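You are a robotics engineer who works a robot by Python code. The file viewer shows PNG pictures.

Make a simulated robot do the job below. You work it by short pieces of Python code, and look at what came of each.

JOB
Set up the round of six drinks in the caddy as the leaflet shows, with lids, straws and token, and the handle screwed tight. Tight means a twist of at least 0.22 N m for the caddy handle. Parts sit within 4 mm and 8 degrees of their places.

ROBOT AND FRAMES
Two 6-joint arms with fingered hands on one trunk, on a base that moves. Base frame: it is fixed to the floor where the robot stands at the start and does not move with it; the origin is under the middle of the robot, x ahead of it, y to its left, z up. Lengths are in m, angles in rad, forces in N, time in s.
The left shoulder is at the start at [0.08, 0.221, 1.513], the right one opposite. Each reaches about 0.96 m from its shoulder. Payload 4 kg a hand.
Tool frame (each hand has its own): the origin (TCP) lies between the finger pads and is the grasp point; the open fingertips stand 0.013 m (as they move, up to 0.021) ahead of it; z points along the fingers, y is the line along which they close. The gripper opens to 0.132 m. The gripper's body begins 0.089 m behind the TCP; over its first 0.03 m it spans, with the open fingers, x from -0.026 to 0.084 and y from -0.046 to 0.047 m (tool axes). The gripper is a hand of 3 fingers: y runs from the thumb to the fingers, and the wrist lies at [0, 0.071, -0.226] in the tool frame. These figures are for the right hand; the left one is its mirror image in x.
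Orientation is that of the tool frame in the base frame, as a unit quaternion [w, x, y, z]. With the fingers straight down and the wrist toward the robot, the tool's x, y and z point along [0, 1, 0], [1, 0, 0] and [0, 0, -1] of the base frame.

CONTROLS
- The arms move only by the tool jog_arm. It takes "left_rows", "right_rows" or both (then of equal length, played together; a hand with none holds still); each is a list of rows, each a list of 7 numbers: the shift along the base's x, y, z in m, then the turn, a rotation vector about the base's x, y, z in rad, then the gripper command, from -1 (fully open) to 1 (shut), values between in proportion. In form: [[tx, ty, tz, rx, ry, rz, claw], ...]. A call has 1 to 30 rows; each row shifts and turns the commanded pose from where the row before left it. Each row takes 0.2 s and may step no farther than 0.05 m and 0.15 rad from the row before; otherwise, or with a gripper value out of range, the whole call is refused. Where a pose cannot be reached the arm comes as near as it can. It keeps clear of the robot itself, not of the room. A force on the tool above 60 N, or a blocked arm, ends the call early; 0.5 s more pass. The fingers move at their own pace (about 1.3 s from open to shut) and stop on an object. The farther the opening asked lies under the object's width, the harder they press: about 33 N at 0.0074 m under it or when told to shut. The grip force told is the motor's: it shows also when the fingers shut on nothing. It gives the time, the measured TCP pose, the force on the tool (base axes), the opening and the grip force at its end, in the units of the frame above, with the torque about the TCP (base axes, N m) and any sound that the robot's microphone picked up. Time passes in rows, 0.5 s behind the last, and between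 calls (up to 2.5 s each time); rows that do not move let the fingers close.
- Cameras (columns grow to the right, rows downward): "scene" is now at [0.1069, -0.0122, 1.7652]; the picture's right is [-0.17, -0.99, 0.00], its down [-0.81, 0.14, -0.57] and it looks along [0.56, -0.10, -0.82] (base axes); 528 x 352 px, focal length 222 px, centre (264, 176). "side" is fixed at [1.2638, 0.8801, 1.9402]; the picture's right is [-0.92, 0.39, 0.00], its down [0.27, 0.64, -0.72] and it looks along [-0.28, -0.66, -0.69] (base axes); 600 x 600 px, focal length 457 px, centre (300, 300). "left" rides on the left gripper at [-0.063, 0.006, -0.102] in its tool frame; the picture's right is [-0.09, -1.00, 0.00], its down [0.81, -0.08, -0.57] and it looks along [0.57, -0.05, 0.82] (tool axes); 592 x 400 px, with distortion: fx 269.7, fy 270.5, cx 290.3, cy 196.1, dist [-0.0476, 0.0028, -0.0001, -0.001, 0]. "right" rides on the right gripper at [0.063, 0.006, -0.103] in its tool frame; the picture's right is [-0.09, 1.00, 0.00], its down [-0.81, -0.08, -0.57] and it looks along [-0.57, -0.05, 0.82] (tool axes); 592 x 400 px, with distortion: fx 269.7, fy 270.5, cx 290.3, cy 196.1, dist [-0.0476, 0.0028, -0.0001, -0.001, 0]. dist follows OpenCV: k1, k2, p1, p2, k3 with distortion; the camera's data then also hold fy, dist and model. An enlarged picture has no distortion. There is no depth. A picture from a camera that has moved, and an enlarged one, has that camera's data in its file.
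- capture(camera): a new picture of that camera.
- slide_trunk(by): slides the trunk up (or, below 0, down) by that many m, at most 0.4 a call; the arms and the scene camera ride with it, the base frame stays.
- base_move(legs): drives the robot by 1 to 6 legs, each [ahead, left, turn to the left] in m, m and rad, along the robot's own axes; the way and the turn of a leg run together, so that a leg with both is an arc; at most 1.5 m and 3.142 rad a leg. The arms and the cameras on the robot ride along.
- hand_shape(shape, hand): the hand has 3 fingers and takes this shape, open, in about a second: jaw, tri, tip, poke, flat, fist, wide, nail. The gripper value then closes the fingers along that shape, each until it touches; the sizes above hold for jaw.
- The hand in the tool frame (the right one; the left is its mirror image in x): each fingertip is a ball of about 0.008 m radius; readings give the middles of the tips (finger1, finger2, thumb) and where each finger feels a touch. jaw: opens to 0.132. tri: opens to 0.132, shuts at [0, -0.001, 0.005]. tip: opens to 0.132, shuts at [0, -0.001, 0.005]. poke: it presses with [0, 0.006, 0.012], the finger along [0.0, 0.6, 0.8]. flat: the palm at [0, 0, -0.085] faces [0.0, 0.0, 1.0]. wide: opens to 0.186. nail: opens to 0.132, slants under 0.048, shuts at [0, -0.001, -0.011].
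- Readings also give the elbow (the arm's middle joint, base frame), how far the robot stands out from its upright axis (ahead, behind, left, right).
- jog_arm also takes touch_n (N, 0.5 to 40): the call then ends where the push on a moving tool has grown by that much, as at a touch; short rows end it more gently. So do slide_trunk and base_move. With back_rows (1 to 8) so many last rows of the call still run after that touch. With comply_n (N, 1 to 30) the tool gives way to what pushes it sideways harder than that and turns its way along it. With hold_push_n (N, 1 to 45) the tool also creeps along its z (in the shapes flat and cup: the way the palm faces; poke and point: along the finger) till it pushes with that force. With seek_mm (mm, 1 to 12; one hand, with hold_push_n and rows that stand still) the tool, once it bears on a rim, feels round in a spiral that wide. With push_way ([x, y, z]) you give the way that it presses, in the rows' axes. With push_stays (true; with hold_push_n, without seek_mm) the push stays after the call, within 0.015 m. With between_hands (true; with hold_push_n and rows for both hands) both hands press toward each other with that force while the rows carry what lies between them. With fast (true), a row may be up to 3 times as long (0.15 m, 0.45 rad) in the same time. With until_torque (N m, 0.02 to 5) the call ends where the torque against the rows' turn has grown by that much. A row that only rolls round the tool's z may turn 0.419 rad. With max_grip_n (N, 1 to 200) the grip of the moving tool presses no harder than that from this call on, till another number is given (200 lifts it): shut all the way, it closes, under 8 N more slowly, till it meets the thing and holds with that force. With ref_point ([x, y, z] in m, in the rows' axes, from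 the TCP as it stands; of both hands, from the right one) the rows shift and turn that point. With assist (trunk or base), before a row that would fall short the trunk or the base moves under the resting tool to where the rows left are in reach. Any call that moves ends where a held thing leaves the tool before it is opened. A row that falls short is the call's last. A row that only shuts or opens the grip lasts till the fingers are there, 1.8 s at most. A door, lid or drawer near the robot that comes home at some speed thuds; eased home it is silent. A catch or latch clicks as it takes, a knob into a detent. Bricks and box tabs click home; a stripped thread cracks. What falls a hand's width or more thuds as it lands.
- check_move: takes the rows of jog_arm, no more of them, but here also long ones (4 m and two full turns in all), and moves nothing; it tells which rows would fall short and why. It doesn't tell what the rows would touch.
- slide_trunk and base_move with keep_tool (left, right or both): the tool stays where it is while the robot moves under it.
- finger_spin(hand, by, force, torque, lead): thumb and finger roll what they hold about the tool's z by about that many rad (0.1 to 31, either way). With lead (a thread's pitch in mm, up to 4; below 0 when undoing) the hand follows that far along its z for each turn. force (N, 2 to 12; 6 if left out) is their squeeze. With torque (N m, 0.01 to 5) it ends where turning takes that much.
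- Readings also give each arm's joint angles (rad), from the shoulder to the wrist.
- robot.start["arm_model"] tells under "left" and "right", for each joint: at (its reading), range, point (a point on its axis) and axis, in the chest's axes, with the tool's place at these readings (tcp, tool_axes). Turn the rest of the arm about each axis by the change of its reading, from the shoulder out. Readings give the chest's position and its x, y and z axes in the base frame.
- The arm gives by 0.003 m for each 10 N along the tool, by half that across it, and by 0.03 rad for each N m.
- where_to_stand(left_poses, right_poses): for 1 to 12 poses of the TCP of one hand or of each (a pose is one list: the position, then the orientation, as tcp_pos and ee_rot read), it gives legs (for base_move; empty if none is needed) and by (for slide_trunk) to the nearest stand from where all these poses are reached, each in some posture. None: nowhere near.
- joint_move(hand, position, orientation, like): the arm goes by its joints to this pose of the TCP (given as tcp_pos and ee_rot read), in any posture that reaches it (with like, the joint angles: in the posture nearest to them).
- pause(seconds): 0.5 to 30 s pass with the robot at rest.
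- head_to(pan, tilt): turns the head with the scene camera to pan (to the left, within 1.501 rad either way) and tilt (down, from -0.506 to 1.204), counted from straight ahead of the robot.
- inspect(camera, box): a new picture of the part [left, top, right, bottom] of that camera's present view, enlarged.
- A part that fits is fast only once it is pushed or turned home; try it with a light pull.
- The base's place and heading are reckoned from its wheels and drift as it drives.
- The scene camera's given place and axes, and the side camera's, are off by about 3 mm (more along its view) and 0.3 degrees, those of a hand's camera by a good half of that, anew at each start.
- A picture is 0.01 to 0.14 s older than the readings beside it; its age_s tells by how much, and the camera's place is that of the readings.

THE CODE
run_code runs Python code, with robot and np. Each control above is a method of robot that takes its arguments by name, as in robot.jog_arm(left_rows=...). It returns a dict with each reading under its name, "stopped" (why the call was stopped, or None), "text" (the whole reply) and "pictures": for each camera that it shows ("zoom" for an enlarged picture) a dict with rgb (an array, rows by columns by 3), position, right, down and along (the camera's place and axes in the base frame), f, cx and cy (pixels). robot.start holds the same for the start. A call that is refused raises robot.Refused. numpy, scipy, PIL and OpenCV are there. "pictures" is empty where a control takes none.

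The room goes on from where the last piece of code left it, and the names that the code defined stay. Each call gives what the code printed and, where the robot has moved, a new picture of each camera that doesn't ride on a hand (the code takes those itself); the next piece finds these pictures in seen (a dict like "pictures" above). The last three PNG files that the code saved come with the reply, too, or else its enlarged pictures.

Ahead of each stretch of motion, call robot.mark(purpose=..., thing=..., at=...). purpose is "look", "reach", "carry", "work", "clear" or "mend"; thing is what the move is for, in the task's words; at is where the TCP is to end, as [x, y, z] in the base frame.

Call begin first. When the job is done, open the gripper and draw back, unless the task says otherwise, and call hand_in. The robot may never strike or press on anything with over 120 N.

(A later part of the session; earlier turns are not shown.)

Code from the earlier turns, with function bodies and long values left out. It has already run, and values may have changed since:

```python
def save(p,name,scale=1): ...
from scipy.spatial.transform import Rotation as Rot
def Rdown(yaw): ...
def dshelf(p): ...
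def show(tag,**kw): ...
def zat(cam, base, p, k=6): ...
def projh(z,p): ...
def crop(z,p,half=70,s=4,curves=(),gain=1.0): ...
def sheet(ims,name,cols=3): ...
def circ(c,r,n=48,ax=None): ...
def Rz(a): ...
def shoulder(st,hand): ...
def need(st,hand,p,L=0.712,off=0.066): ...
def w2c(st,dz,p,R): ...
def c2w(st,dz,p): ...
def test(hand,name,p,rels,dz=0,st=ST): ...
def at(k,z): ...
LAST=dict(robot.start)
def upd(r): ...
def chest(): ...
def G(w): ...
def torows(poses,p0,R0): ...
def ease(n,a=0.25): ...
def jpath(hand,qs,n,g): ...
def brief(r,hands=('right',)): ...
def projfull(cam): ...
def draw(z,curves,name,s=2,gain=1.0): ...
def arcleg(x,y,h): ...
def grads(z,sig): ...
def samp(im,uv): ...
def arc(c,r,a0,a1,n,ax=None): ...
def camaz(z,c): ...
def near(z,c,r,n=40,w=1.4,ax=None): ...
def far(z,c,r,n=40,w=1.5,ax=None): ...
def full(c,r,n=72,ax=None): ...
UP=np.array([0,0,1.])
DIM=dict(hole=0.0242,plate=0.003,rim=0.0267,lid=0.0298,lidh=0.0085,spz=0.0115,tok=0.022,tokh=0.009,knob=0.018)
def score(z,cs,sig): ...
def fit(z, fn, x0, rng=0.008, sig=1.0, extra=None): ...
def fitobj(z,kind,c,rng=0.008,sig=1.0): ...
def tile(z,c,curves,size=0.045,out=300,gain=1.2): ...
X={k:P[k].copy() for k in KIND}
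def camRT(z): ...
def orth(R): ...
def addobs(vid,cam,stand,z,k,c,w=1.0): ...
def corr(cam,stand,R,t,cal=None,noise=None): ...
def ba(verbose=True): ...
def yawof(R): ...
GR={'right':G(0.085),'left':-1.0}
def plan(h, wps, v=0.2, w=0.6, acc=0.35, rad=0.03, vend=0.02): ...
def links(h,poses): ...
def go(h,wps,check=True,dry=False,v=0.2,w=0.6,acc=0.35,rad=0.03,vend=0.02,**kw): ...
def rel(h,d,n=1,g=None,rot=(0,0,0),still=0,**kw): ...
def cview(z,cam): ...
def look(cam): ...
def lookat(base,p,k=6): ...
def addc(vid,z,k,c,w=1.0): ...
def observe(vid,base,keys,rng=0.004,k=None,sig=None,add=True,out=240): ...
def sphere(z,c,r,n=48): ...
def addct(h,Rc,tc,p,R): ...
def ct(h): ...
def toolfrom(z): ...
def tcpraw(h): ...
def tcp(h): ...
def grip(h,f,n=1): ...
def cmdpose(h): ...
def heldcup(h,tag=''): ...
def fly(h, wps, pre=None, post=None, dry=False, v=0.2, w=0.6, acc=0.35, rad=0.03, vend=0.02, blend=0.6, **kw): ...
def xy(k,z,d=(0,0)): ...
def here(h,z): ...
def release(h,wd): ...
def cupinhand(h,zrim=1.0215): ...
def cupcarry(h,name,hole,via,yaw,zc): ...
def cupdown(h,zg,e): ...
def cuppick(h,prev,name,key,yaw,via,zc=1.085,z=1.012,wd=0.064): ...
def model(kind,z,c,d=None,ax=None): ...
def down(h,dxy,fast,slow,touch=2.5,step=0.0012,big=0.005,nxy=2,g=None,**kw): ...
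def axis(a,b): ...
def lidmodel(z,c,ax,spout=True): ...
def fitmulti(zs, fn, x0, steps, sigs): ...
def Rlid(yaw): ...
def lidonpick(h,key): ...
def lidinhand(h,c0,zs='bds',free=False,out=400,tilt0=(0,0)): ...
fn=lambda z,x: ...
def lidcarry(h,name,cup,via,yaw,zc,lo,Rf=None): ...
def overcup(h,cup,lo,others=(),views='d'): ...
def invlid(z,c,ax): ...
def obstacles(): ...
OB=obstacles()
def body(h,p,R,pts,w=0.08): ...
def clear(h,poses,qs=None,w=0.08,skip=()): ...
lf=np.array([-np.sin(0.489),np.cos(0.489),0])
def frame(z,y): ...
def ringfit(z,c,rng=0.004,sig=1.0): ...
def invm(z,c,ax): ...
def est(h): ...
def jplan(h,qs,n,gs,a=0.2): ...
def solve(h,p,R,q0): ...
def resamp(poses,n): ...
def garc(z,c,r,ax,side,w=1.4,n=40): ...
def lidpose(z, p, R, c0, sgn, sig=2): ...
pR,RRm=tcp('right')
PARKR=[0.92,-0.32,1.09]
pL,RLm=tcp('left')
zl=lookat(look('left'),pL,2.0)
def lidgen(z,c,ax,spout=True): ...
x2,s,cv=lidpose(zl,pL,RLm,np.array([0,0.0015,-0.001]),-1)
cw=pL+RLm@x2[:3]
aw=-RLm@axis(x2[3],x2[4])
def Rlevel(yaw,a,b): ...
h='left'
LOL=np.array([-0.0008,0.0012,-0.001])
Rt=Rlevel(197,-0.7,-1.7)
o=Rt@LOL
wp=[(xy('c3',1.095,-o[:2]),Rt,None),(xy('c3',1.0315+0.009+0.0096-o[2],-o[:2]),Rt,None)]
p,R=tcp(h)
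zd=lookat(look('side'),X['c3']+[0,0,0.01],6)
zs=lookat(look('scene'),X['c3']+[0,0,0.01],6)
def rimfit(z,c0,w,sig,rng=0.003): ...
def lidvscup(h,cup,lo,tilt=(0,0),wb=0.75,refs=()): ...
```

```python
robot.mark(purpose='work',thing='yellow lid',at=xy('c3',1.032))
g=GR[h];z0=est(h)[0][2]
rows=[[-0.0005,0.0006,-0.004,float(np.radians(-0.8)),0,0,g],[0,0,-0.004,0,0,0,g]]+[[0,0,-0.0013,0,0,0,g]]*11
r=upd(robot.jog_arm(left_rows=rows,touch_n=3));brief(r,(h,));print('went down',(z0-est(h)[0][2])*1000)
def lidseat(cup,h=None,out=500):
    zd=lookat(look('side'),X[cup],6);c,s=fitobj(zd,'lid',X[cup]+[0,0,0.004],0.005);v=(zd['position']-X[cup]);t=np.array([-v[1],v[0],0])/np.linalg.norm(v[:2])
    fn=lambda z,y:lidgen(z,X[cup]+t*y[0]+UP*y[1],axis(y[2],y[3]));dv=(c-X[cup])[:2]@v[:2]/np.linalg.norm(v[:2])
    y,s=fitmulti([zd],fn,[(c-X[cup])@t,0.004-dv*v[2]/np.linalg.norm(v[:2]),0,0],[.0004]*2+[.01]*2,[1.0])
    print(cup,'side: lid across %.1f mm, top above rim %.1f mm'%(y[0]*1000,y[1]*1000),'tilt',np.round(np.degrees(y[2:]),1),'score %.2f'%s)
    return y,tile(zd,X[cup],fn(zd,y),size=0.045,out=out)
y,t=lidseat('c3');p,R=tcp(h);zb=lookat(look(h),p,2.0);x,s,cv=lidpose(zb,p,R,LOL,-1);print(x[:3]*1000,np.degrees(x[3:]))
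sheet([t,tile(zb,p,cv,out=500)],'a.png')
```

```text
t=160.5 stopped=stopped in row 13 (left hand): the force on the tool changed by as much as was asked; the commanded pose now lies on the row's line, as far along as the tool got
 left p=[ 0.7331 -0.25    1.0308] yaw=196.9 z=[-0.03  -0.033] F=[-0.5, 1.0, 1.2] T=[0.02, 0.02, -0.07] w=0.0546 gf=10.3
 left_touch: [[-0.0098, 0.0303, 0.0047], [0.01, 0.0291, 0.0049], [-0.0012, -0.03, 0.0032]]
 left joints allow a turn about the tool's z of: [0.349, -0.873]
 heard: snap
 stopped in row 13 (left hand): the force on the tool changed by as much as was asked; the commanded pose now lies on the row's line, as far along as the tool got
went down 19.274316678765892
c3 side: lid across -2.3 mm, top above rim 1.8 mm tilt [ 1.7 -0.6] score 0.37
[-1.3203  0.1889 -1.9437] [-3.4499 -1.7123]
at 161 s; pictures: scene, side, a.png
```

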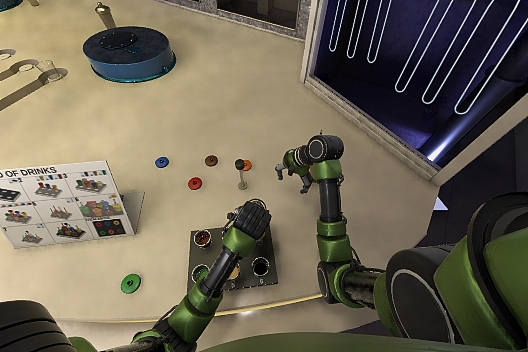

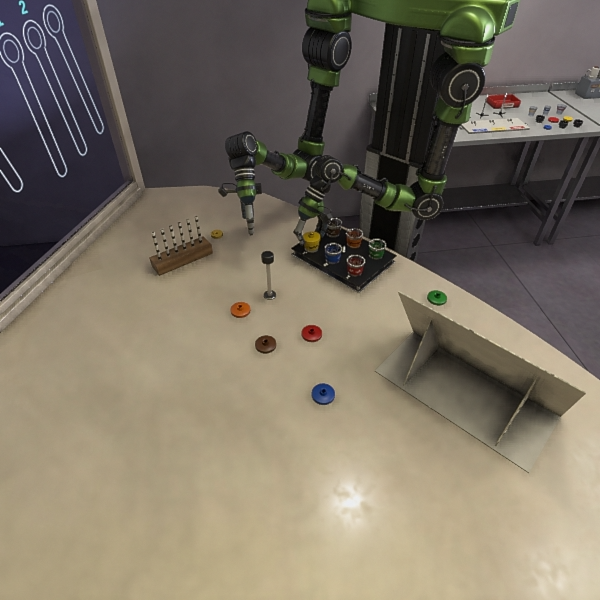

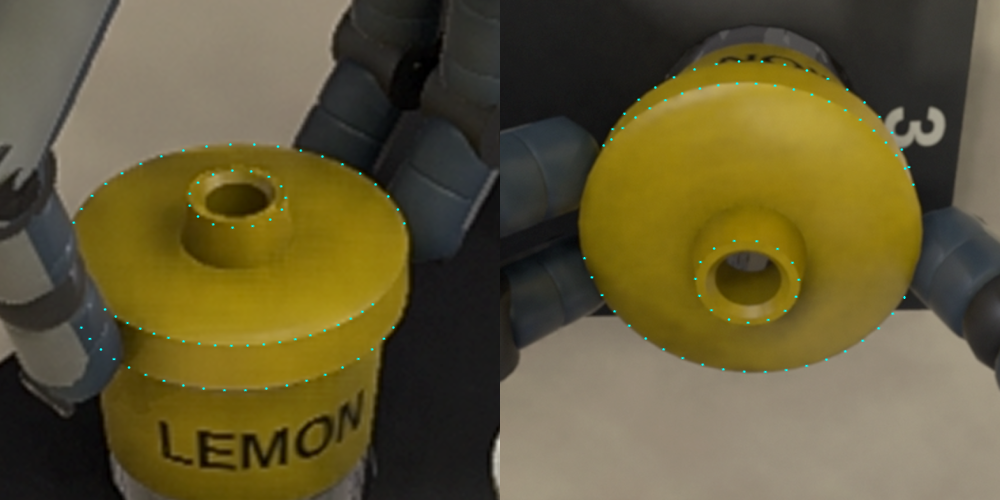

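```python
robot.mark(purpose='clear',thing='yellow lid',at=here(h,1.075));release(h,0.067)
yaw=228;d=-(Rdown(np.radians(yaw))@np.array([0,0.002,0]))[:2]
robot.mark(purpose='reach',thing='red lid',at=xy('Lre',0.961,d))
wp=[(here(h,1.08),None,None),([0.775,-0.07,1.08],210,None),(xy('Lre',1.06,d),yaw,G(0.1)),(xy('Lre',1.01,d),yaw,-1.0)]
clear(h,plan(h,wp,rad=0.04),w=0.09);fly(h,wp,rad=0.04)
y,t=lidseat('c3')
S=look('scene');zs=lookat(S,X['c3'],6);c,s=fitobj(zs,'lid',X['c3']+[0,0,0.0025],0.004);print('scene: lid - cup',(c-X['c3'])*1000)
B=look(h);i1,_=observe('l1',B,['Lre'],out=500)
sheet([t,tile(zs,c,model('lid',zs,c),out=500)]+i1,'a.png');save(B,'b.png',2)
```

```text
t=162.4 stopped=None
 left p=[ 0.7315 -0.2493  1.0306] yaw=197.0 z=[-0.03  -0.036] F=[0.9, 0.1, 0.0] T=[0.02, -0.01, 0.03] w=0.0669 gf=0.1
 left_mean force: [-0.13, 0.44, 0.63]
 right_mean force: [0.01, 0.21, -0.09]
 left joints allow a turn about the tool's z of: [0.349, -0.873]
left n 15 ikerr 0.0001 qmin [-0.79 -0.04  0.    1.44 -0.33 -1.6  -2.83] qmax [-0.1   0.41  0.    2.19 -0.24 -1.21 -2.62] 
   {'c3': (0.005, 0, 7), 'top': (0.076, 14, 8), 'c6': (0.017, 0, 10), 'c2': (0.011, 4, 7), 'c4': (0.068, 9, 11), 'handle': (0.078, 5, 8), 'c1': (0.064, 7, 7)}
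rows 15 ikerr 0.0001 q3 1.44 2.19 q5 -1.6 q6 2.83 low elbow [ 0.3687 -0.1684  1.1344]
t=165.9 stopped=None
 left p=[0.877  0.0883 1.01  ] yaw=227.9 z=[0.001 0.007] F=[-0.3, -0.6, -0.2] T=[-0.02, 0.04, 0.01] w=0.1320 gf=0.0
 left joints allow a turn about the tool's z of: [0.175, -1.745]
 miss(mm) [ 0.7  1.4 -0. ] meas-cmd [0.3 0.9 0.4]
c3 side: lid across -1.1 mm, top above rim 8.7 mm tilt [1.7 4.4] score 0.15
scene: lid - cup [0.0877 0.0143 2.5   ]
l1 Lre d(mm) [-0.3  1.2] score 0.40
at 166 s; pictures: scene, side, a.png, b.png
```

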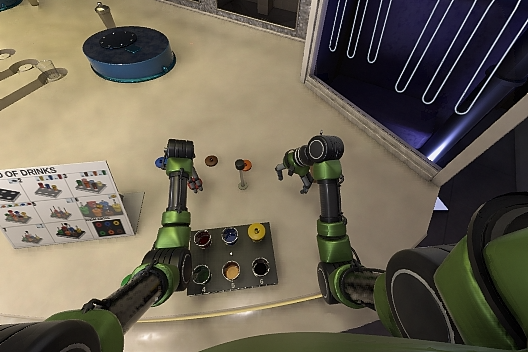

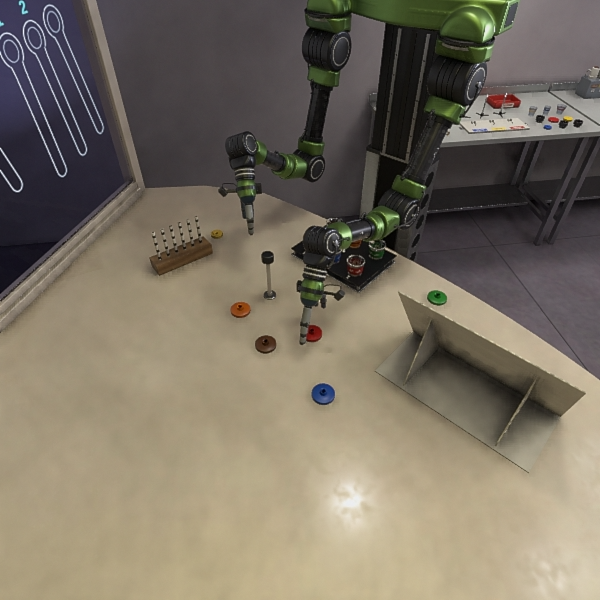

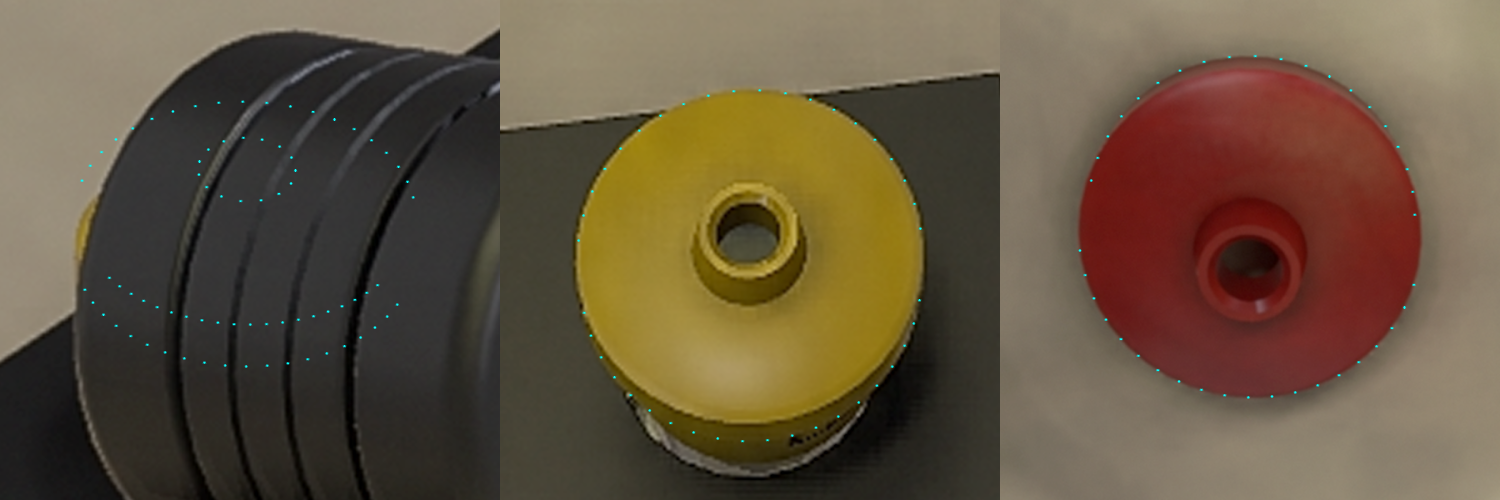

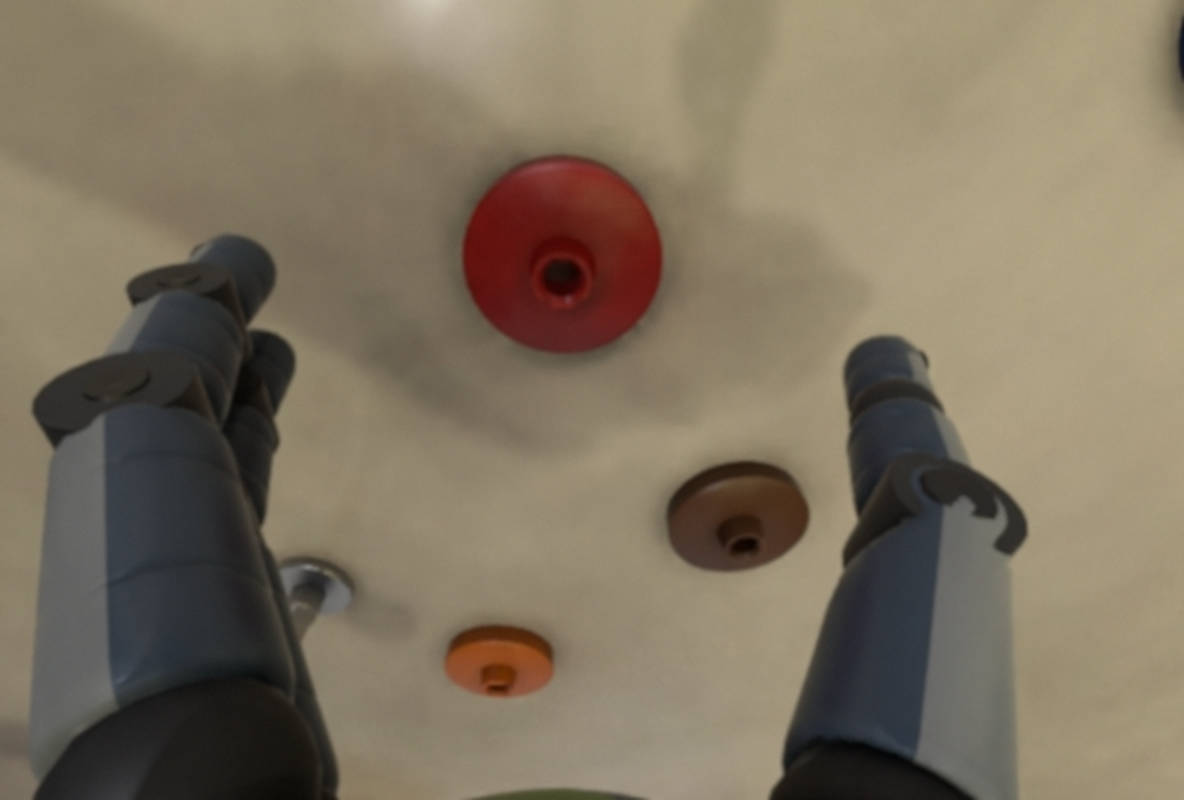

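```python
_=observe('l1',B,['Lbr','Lor'])
r=upd(robot.hand_shape(shape='nail',hand=h));GR[h]=-1.0
def lidonpick(h,key,off=(0,0.0015,0.005)):
    p,R=tcp(h);B=look(h);z=lookat(B,X[key],2.5);c,s=fitobj(z,'lid',X[key],0.005,2.0)
    e=(c-(p+R@np.array(off)))[:2];print('lid',c,'to grasp point(mm)',e*1000,'score %.2f'%s)
    return e,tile(z,c,model('lid',z,c),out=500)
SP=(0,0.0022,0)
e,t=lidonpick(h,'Lre',SP);g=G(0.028)
s=np.diff(np.r_[0,ease(8,0.3)]);rows=[[float(e[0]*k),float(e[1]*k),float(-0.032*k),0,0,0,g] for k in s]
r=upd(robot.jog_arm(left_rows=rows));GR[h]=g;brief(r,(h,));print(r['left_fingertips'])
e,t=lidonpick(h,'Lre',SP);sheet([t],'a.png')
```

```text
l1 Lbr d(mm) [-0.9  1. ] score 0.51
l1 Lor d(mm) [-0.5  1.3] score 0.43
lid [0.8746 0.0866 0.9606] to grasp point(mm) [-0.4677 -0.4929] score 0.39
t=169.0 stopped=None
 left p=[0.8759 0.0874 0.9787] yaw=227.8 z=[0.    0.006] F=[0.5, -0.2, -0.1] T=[0.01, 0.0, -0.02] w=0.0269 gf=0.1
 left joints allow a turn about the tool's z of: [0.175, -5.76]
[[-0.0117, 0.0207, -0.0107], [0.0116, 0.0207, -0.0108], [-0.0005, -0.0209, -0.0125]]
lid [0.8749 0.087  0.9606] to grasp point(mm) [0.4855 1.2726] score 0.31
at 169 s; pictures: scene, side, a.png
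```

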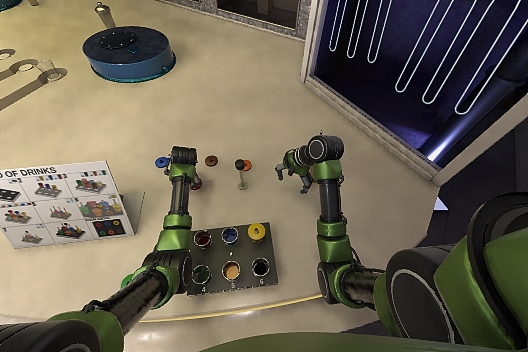

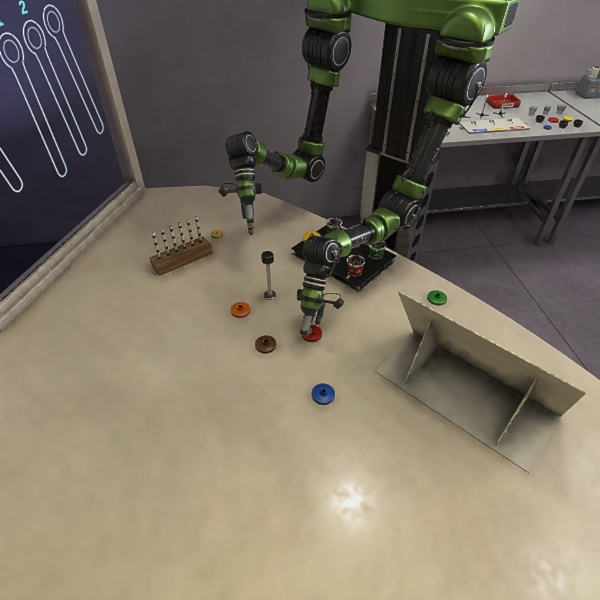

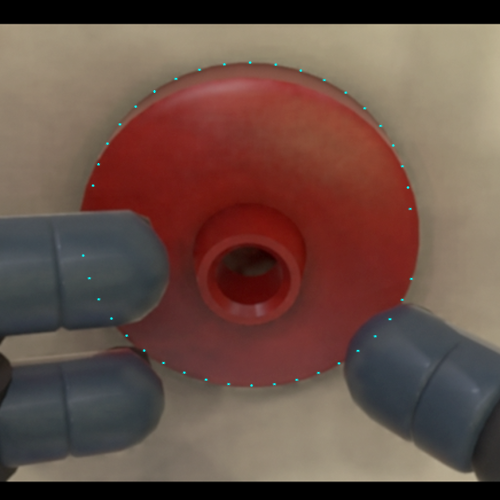

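```python
r=down(h,e,est(h)[0][2]-0.964,0.008,touch=2.5)
r=upd(robot.jog_arm(left_rows=[[0,0,0,0,0,0,g]]*2,hold_push_n=3));brief(r,(h,));print(r['left_fingertips'])
e,t=lidonpick(h,'Lre',SP);sheet([t],'a.png')
```

```text
t=171.6 stopped=stopped in row 10 (left hand): the force on the tool changed by as much as was asked; the commanded pose now lies on the row's line, as far along as the tool got
 left p=[0.876  0.0874 0.9595] yaw=227.9 z=[0.001 0.007] F=[0.3, 0.1, 1.0] T=[-0.01, 0.0, 0.01] w=0.0282 gf=0.1
 left_touch: [None, None, [0.002, -0.0214, -0.001]]
 left joints allow a turn about the tool's z of: [0.175, -2.269]
 stopped in row 10 (left hand): the force on the tool changed by as much as was asked; the commanded pose now lies on the row's line, as far along as the tool got
t=172.5 stopped=None
 left p=[0.8756 0.0871 0.9593] yaw=227.9 z=[0.002 0.008] F=[0.1, -0.3, 2.5] T=[0.01, -0.04, 0.0] w=0.0288 gf=0.2
 left_mean force: [0.3, -0.38, 2.27]
 left_touch: [None, None, [0.0021, -0.0224, -0.0017]]
 right_mean force: [-0.06, -0.23, 0.0]
 left joints allow a turn about the tool's z of: [0.175, -2.094]
[[-0.012, 0.0217, -0.0113], [0.0119, 0.022, -0.0105], [-0.0001, -0.0232, -0.0123]]
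lid [0.874  0.0872 0.9606] to grasp point(mm) [-0.1249  1.8015] score 0.30
at 173 s; pictures: scene, side, a.png
```

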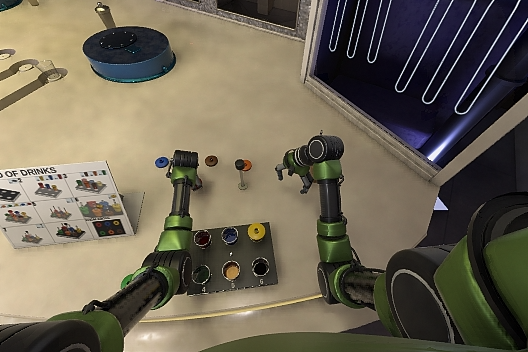

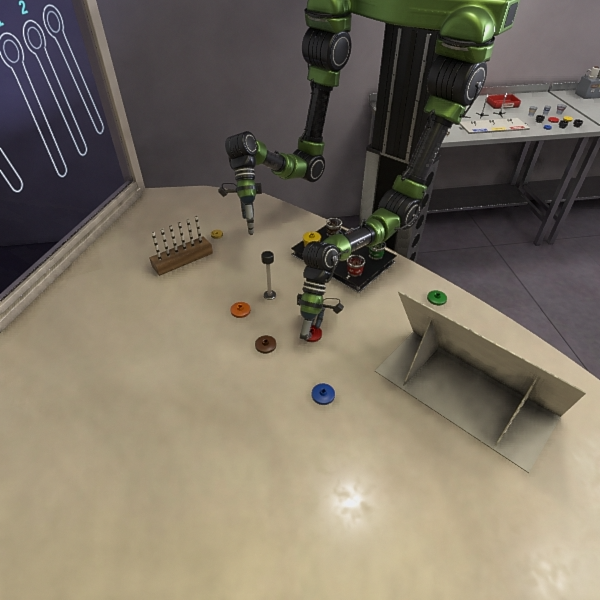

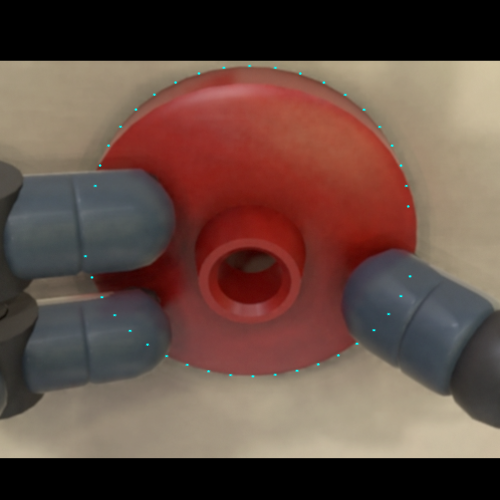

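```python
r=upd(robot.jog_arm(left_rows=[[0,0,0,0,0,0,1.0]],hold_push_n=3,max_grip_n=5));GR[h]=1.0;brief(r,(h,));print(r['left_fingertips'])
p,R=tcp(h);zb=lookat(look(h),X['Lre'],2.5);x,s,cv=lidpose(zb,p,R,R.T@(X['Lre']-p),-1);print(x[:3]*1000,np.degrees(x[3:]),s)
zd=lookat(look('side'),X['Lre'],6);zs=lookat(look('scene'),X['Lre'],6)
sheet([tile(zb,X['Lre'],cv,out=500),tile(zd,X['Lre'],[],out=500),tile(zs,X['Lre'],[],out=500)],'a.png')
```

```text
t=173.8 stopped=None
 left p=[0.8759 0.0873 0.9595] yaw=227.9 z=[0.001 0.007] F=[0.0, 0.5, 3.5] T=[0.0, -0.04, -0.02] w=0.0094 gf=4.4
 left_touch: [[-0.0067, 0.0149, -0.0053], [0.0065, 0.0116, -0.0035], [0.0013, -0.0055, -0.0039]]
 left joints allow a turn about the tool's z of: [0.175, -2.094]
[[-0.012, 0.0185, -0.0104], [0.0125, 0.0158, -0.0099], [0.0, -0.0097, -0.0124]]
[-1.5252  5.6124 -1.4906] [-0.5622 -0.749 ] 0.31938955187797546
at 174 s; pictures: scene, side, a.png
```

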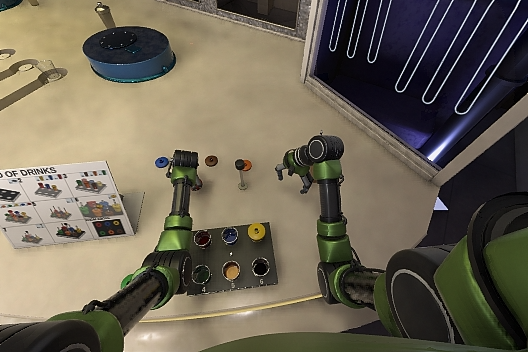

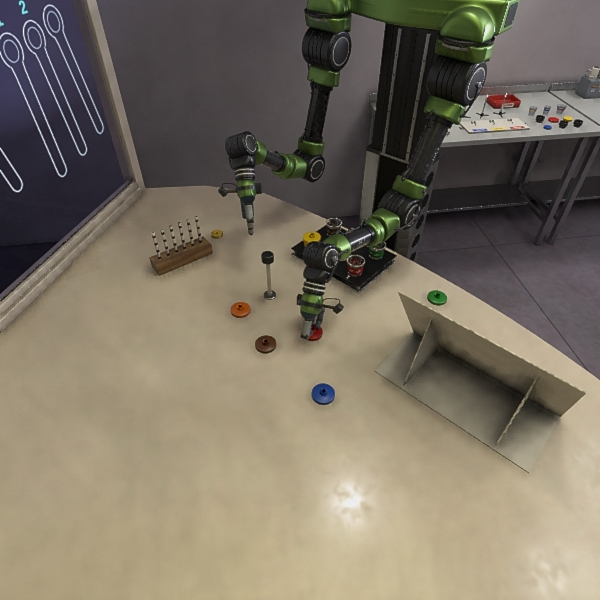

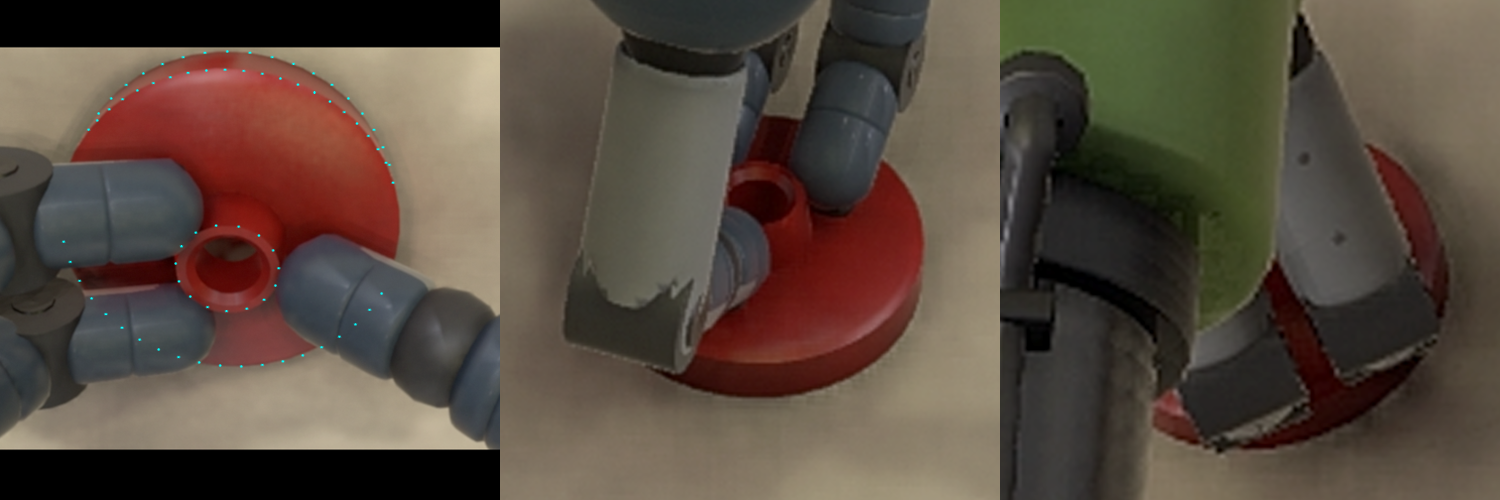

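```python
robot.mark(purpose='carry',thing='red lid',at=xy('c1',1.032))
r=rel(h,(0,0,0.007),n=2);print(r['left_fingertips'])
p,R=tcp(h);c0=p+R@np.array([-0.001,0.005,-0.001]);zb=lookat(look(h),c0,2.2);x,s,cv=lidpose(zb,p,R,R.T@(c0-p),-1);print(x[:3]*1000,np.degrees(x[3:]),s)
zd=lookat(look('side'),c0,6);zs=lookat(look('scene'),c0,6)
sheet([tile(zb,c0,cv,out=500),tile(zd,c0,[],out=500),tile(zs,c0,[],out=500)],'a.png')
```

```text
t=174.6 stopped=None
 left p=[0.8745 0.0873 0.9653] yaw=227.8 z=[0.001 0.006] F=[-0.4, -0.3, 0.6] T=[-0.01, 0.01, -0.03] w=0.0101 gf=5.0
 left_touch: [[-0.0071, 0.0123, -0.004], [0.0075, 0.0092, -0.0043], [-0.0013, -0.0043, -0.0088]]
 left joints allow a turn about the tool's z of: [0.175, -2.269]
[[-0.0119, 0.0176, -0.0094], [0.0119, 0.0132, -0.0107], [0.0001, -0.0106, -0.0126]]
[-1.6883  4.5066 -1.4401] [-1.1739 -2.6591] 0.27755239605903625
at 175 s; pictures: scene, side, a.png
```

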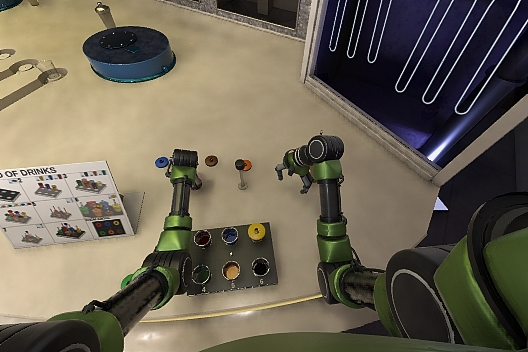

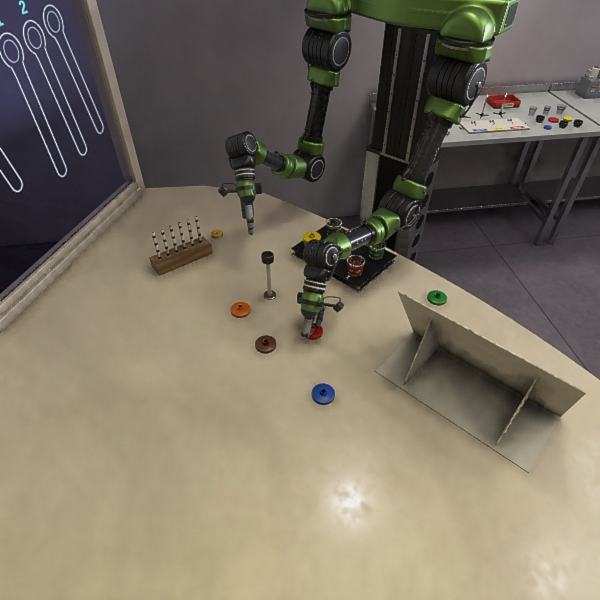

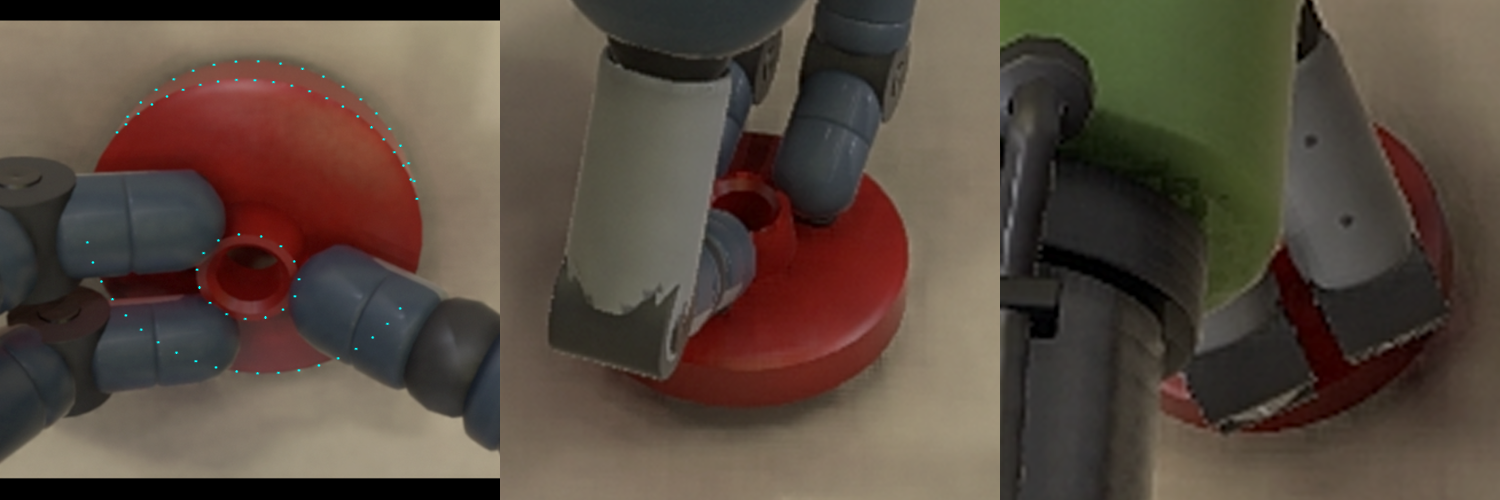

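```python
x0=x.copy()
wp=[([0.748,-0.028,0.968],Rlevel(215,-1.0,-2.3),None)]
clear(h,plan(h,wp,v=0.1,acc=0.15),w=0.02)
r=fly(h,wp,v=0.1,acc=0.15);print(r['left_fingertips'])
p,R=tcp(h);c0=p+R@x0[:3];zb=lookat(look(h),c0,2.2);x,s,cv=lidpose(zb,p,R,x0[:3],-1);print(x[:3]*1000,np.degrees(x[3:]),s)
zd=lookat(look('side'),c0,6)
sheet([tile(zb,c0,cv,out=500),tile(zd,c0,lidgen(zd,p+R@x[:3],-R@axis(x[3],x[4])),out=500)],'a.png')
```

```text
left n 12 ikerr 0.0001 qmin [-0.2  -0.04  0.    1.38 -0.31 -1.23 -2.81] qmax [-0.1   0.36  0.    1.9  -0.19 -1.1  -2.65] 
   {'top': (0.031, 3, 8), 'c4': (0.069, 2, 11), 'c1': (-0.009, 11, 9)}
rows 12 ikerr 0.0001 q3 1.38 1.9 q5 -1.23 q6 2.81 low elbow [ 0.3697 -0.1558  1.1345]
t=177.4 stopped=None
 left p=[ 0.7489 -0.0284  0.9677] yaw=215.4 z=[-0.021 -0.036] F=[0.5, 0.4, -0.4] T=[-0.01, -0.02, -0.05] w=0.0100 gf=5.4
 left_touch: [[-0.0072, 0.0124, -0.0052], [0.0067, 0.0099, -0.0048], [-0.0009, -0.0043, -0.0091]]
 left joints allow a turn about the tool's z of: [0.175, -1.396]
 miss(mm) [ 0.9 -0.4 -0.3] meas-cmd [ 0.3 -0.3 -0.1]
[[-0.0119, 0.0176, -0.0094], [0.0119, 0.0132, -0.0107], [0.0001, -0.0106, -0.0126]]
[-1.5677  4.4759 -1.0632] [-0.8448 -3.003 ] 0.2822911739349365
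at 177 s; pictures: scene, side, a.png
```

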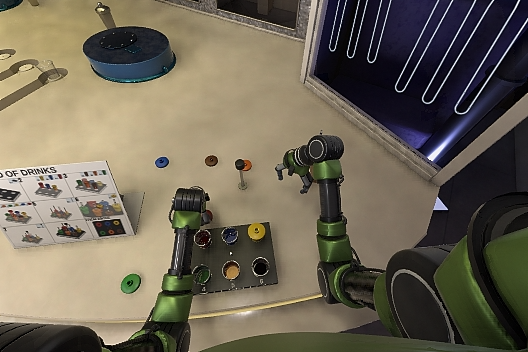

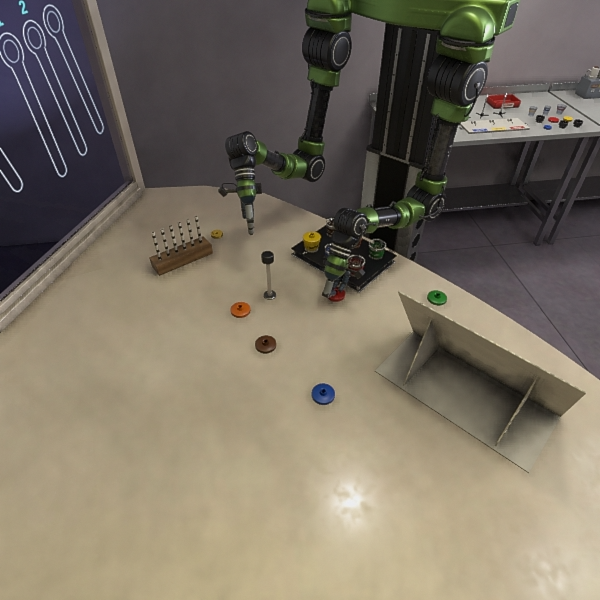

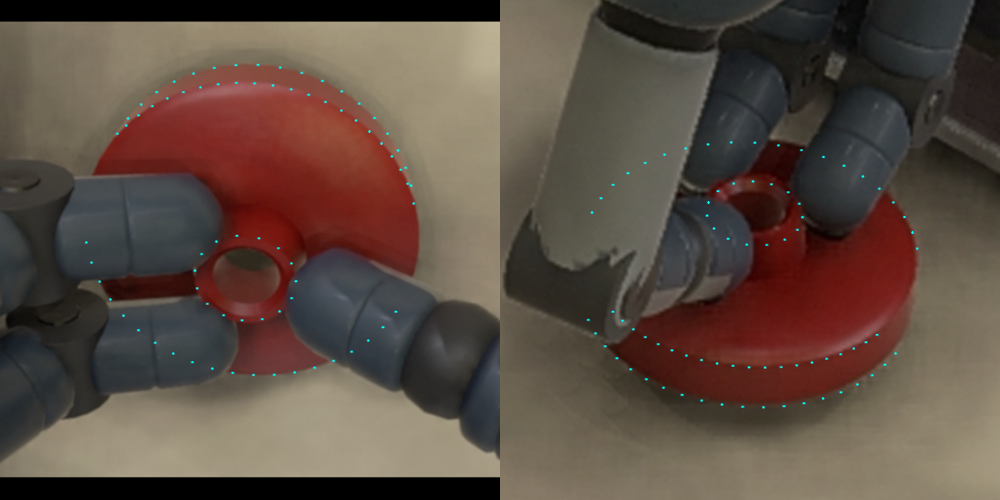

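```python
LOL=(x[:3]+x0[:3])/2;Rt=Rlevel(215,-0.8,-2.6);o=Rt@LOL;p,R=tcp(h)
wp=[([p[0]+0.004,p[1]+0.003,1.056],Rt,None),(xy('c1',1.056,-o[:2]),Rt,None),(xy('c1',1.0315+0.007+0.0096-o[2],-o[:2]),Rt,None)]
r=fly(h,wp,v=0.08,acc=0.15,rad=0.018)
out=lidvscup('left','c1',LOL,refs=['c4'])
```

```text
rows 15 ikerr 0.0001 q3 1.92 2.35 q5 -1.52 q6 2.85 low elbow [ 0.3476 -0.1625  1.1332]
t=180.8 stopped=None
 left p=[ 0.6561 -0.0812  1.046 ] yaw=214.9 z=[-0.029 -0.04 ] F=[-0.8, 0.0, 0.1] T=[0.01, -0.02, 0.04] w=0.0100 gf=4.8
 left_touch: [[-0.007, 0.0118, -0.0046], [0.0071, 0.0088, -0.0051], [-0.0012, -0.0031, -0.0092]]
 left joints allow a turn about the tool's z of: [0.175, -0.873]
 miss(mm) [-0.1  0.4 -0.7] meas-cmd [ 0.3  0.4 -1.2]
hand cam: lid in tool [-1.9  4.4 -2. ] tilt in tool [-1.3 -2.8] in world [ 0.1 -0.4] score 0.33
  rim by hand cam d(mm) [-0.6  2.3] score 0.38  lid-rim [ 0.5 -1.5 17.7]
  ref c4 [0.9 3.1] score 0.41
side cam: rim d(mm) [1.7 1.1] score 0.61 lid-rim [-2. -3.] across view 0.1 along view -3.6 t [-0.85  0.52] tilt [-0.1 -0. ]
at 181 s; pictures: scene, side, a.png
```

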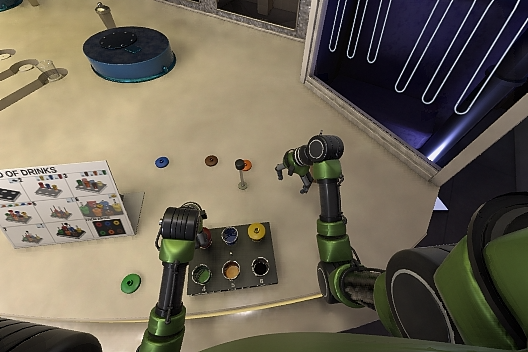

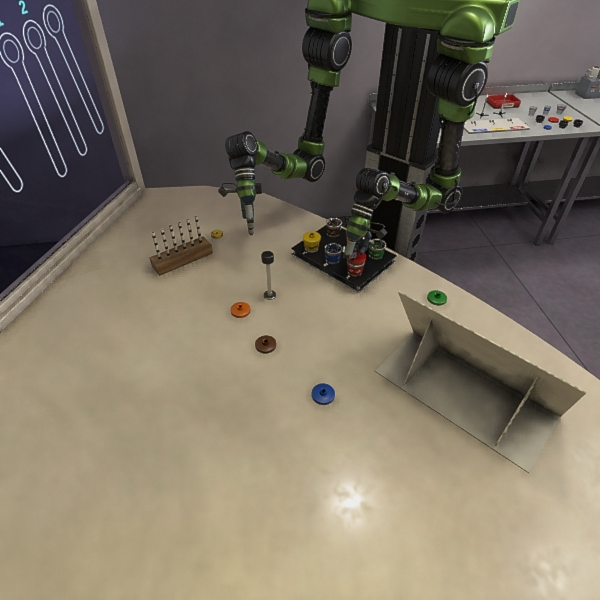

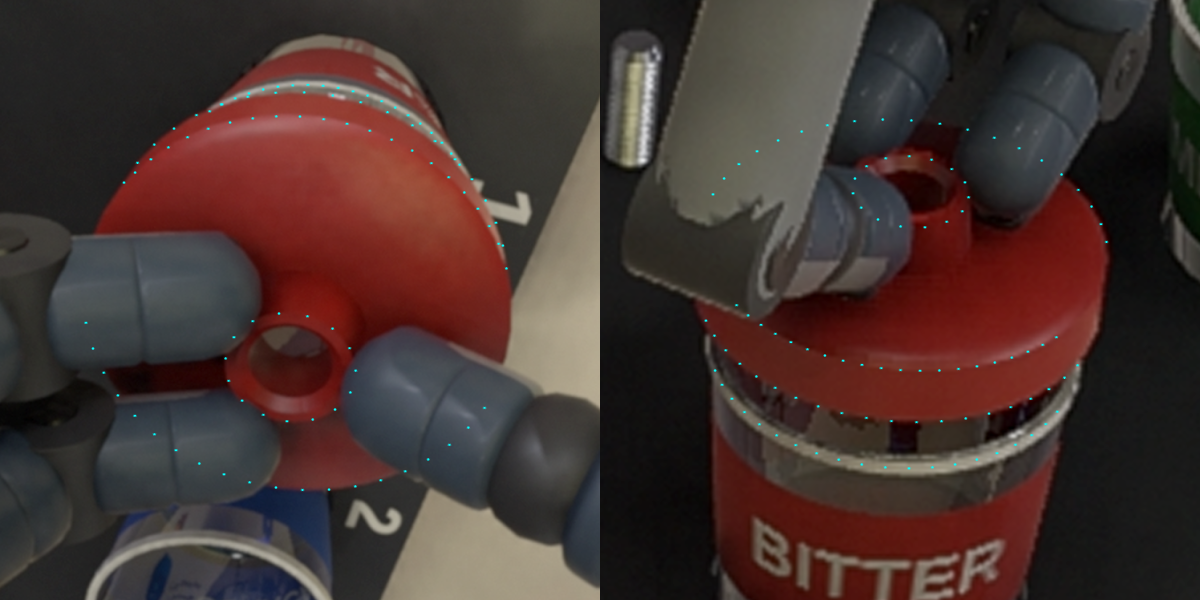

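```python
def lidpress(h,cup,name,dxy,gap,rot=(0,0),touch=3.5):
    robot.mark(purpose='work',thing=name+' lid',at=[float(a) for a in tcp(h)[0]+[dxy[0],dxy[1],-gap]])
    g=GR[h];z0=est(h)[0][2];fast=max(0.003,gap-0.0115);n=int(np.ceil((gap+0.005-fast)/0.0015))
    rows=[[float(dxy[0]),float(dxy[1]),-fast/2,float(np.radians(rot[0])),float(np.radians(rot[1])),0,g],[0,0,-fast/2,0,0,0,g]]+[[0,0,-0.0015,0,0,0,g]]*n
    r=upd(robot.jog_arm(**{h+'_rows':rows},touch_n=touch));brief(r,(h,));print('went down %.1f of %.1f'%((z0-est(h)[0][2])*1000,gap*1000))
    y,t=lidseat(cup);sheet([t],'a.png');return r
r=lidpress(h,'c1','red',(0.0007,0.0011),0.0177-0.0022)
```

```text
t=184.1 stopped=stopped in row 13 (left hand): the force on the tool changed by as much as was asked; the commanded pose now lies on the row's line, as far along as the tool got
 left p=[ 0.6575 -0.0816  1.0304] yaw=214.9 z=[-0.03  -0.041] F=[0.0, -0.3, 1.8] T=[0.0, 0.03, 0.0] w=0.0104 gf=4.9
 left_touch: [[-0.007, 0.0132, -0.0046], [0.007, 0.0092, -0.0053], [-0.0008, -0.0044, -0.009]]
 left joints allow a turn about the tool's z of: [0.175, -1.047]
 heard: snap
 stopped in row 13 (left hand): the force on the tool changed by as much as was asked; the commanded pose now lies on the row's line, as far along as the tool got
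went down 16.5 of 15.5
c1 side: lid across -0.7 mm, top above rim 0.7 mm tilt [ 0.9 -0.6] score 0.28
at 184 s; pictures: scene, side, a.png
```

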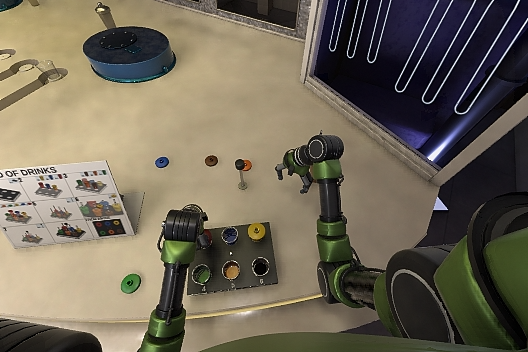

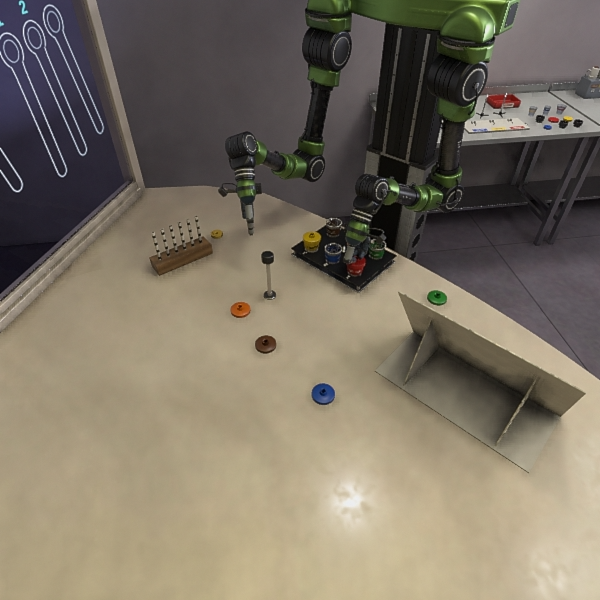

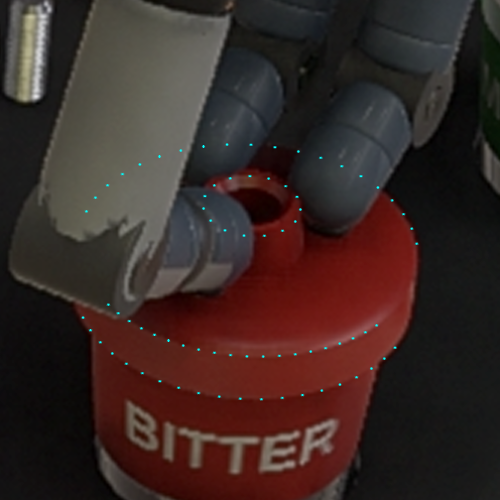

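```python
_clear=clear
def safe(h,poses,w=0.03,skip=(),lim=0.008):
    lk=links(h,poses);ob=[o for o in OB if o[0] not in skip];op=np.array([o[1] for o in ob]);orr=np.array([o[2] for o in ob]);worst={}
    for i,((p,R,g),(q,e,pts)) in enumerate(zip(poses,lk)):
        for j,(c,r) in enumerate(body(h,p,R,pts,w)):
            if LAST[h+'_shape']=='nail' and j in(6,7): c=c-R[:,2]*0.016
            d=np.linalg.norm(op-c,axis=1)-orr-r;k=d.argmin();n=ob[k][0]
            if d[k]<worst.get(n,(9,))[0]: worst[n]=(round(float(d[k]),3),i,j)
    print('  clearances',{k:v for k,v in worst.items() if v[0]<0.05})
    assert min(v[0] for v in worst.values())>lim
robot.mark(purpose='clear',thing='red lid',at=here(h,1.07));release(h,0.028)
yaw=238;d=-(Rdown(np.radians(yaw))@np.array(SP))[:2]
robot.mark(purpose='reach',thing='blue lid',at=xy('Lbl',0.96,d))
wp=[(here(h,1.075),None,None),([0.85,0.04,1.095],225,None),(xy('Lbl',1.10,d),yaw,None)]
safe(h,plan(h,wp,rad=0.06),skip=('c1',));fly(h,wp,rad=0.06)
r=upd(robot.slide_trunk(by=-0.105));brief(r,('left','right'));print(r['left_elbow'],r['right_elbow'])
B=look(h);i1,_=observe('l2',B,['Lbl','Lbr'],out=400)
e,t=lidonpick(h,'Lbl',SP)
S=look('scene');zs=lookat(S,X['c1'],6);c,s=fitobj(zs,'lid',X['c1']+[0,0,0.0025],0.004);print('scene: red lid - cup',(c-X['c1'])*1000)
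sheet(i1+[tile(zs,c,model('lid',zs,c),out=400)],'a.png')
go(h,[(xy('Lbl',0.955,d),yaw,None)],dry=True)
```

```text
t=185.7 stopped=None
 left p=[ 0.6578 -0.0802  1.0287] yaw=214.9 z=[-0.03 -0.04] F=[0.1, 0.9, 0.4] T=[-0.02, 0.01, 0.02] w=0.0298 gf=0.0
 left_mean force: [-0.17, -0.13, 1.6]
 right_mean force: [-0.04, -0.01, 0.07]
 left joints allow a turn about the tool's z of: [0.175, -1.047]
  clearances {'c2': (0.045, 0, 10), 'c4': (0.042, 0, 9)}
rows 16 ikerr 0.0000 q3 0.71 2.35 q5 -1.59 q6 2.81 low elbow [ 0.3544 -0.1608  1.1333]
t=190.3 stopped=None
 left p=[0.9301 0.2882 1.1   ] yaw=237.8 z=[-0.004 -0.004] F=[-0.1, 0.2, 1.0] T=[0.02, 0.0, 0.01] w=0.0270 gf=0.1
 left joints allow a turn about the tool's z of: [0.175, -0.524]
 miss(mm) [-1.8 -0.6  0. ] meas-cmd [-2.1 -0.5 -0.3]
t=192.1 stopped=None
 left p=[0.9308 0.2875 0.9974] yaw=237.8 z=[-0.003 -0.004] F=[0.3, 0.0, 0.1] T=[0.02, 0.0, 0.0] w=0.0270 gf=0.0
 right p=[ 0.9199 -0.3204  0.9872] yaw=257.8 z=[0.001 0.004] F=[-0.3, 0.8, 0.1] T=[0.01, 0.0, 0.0] w=0.0751 gf=0.0
[0.6094, 0.0266, 1.2123] [0.6348, -0.5151, 1.0396]
l2 Lbl d(mm) [-1.2  0.7] score 0.34
l2 Lbr d(mm) [-0.3 -1.1] score 0.21
lid [0.9296 0.2877 0.9606] to grasp point(mm) [-0.0149  2.0076] score 0.33
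scene: red lid - cup [-0.6077 -0.3831  2.5   ]
rows 4 ikerr 0.0000 q3 0.59 0.72 q5 -1.03 q6 2.69 low elbow [0.6143 0.028  1.2173]
every row is in reach
at 192 s; pictures: scene, side, a.png
```

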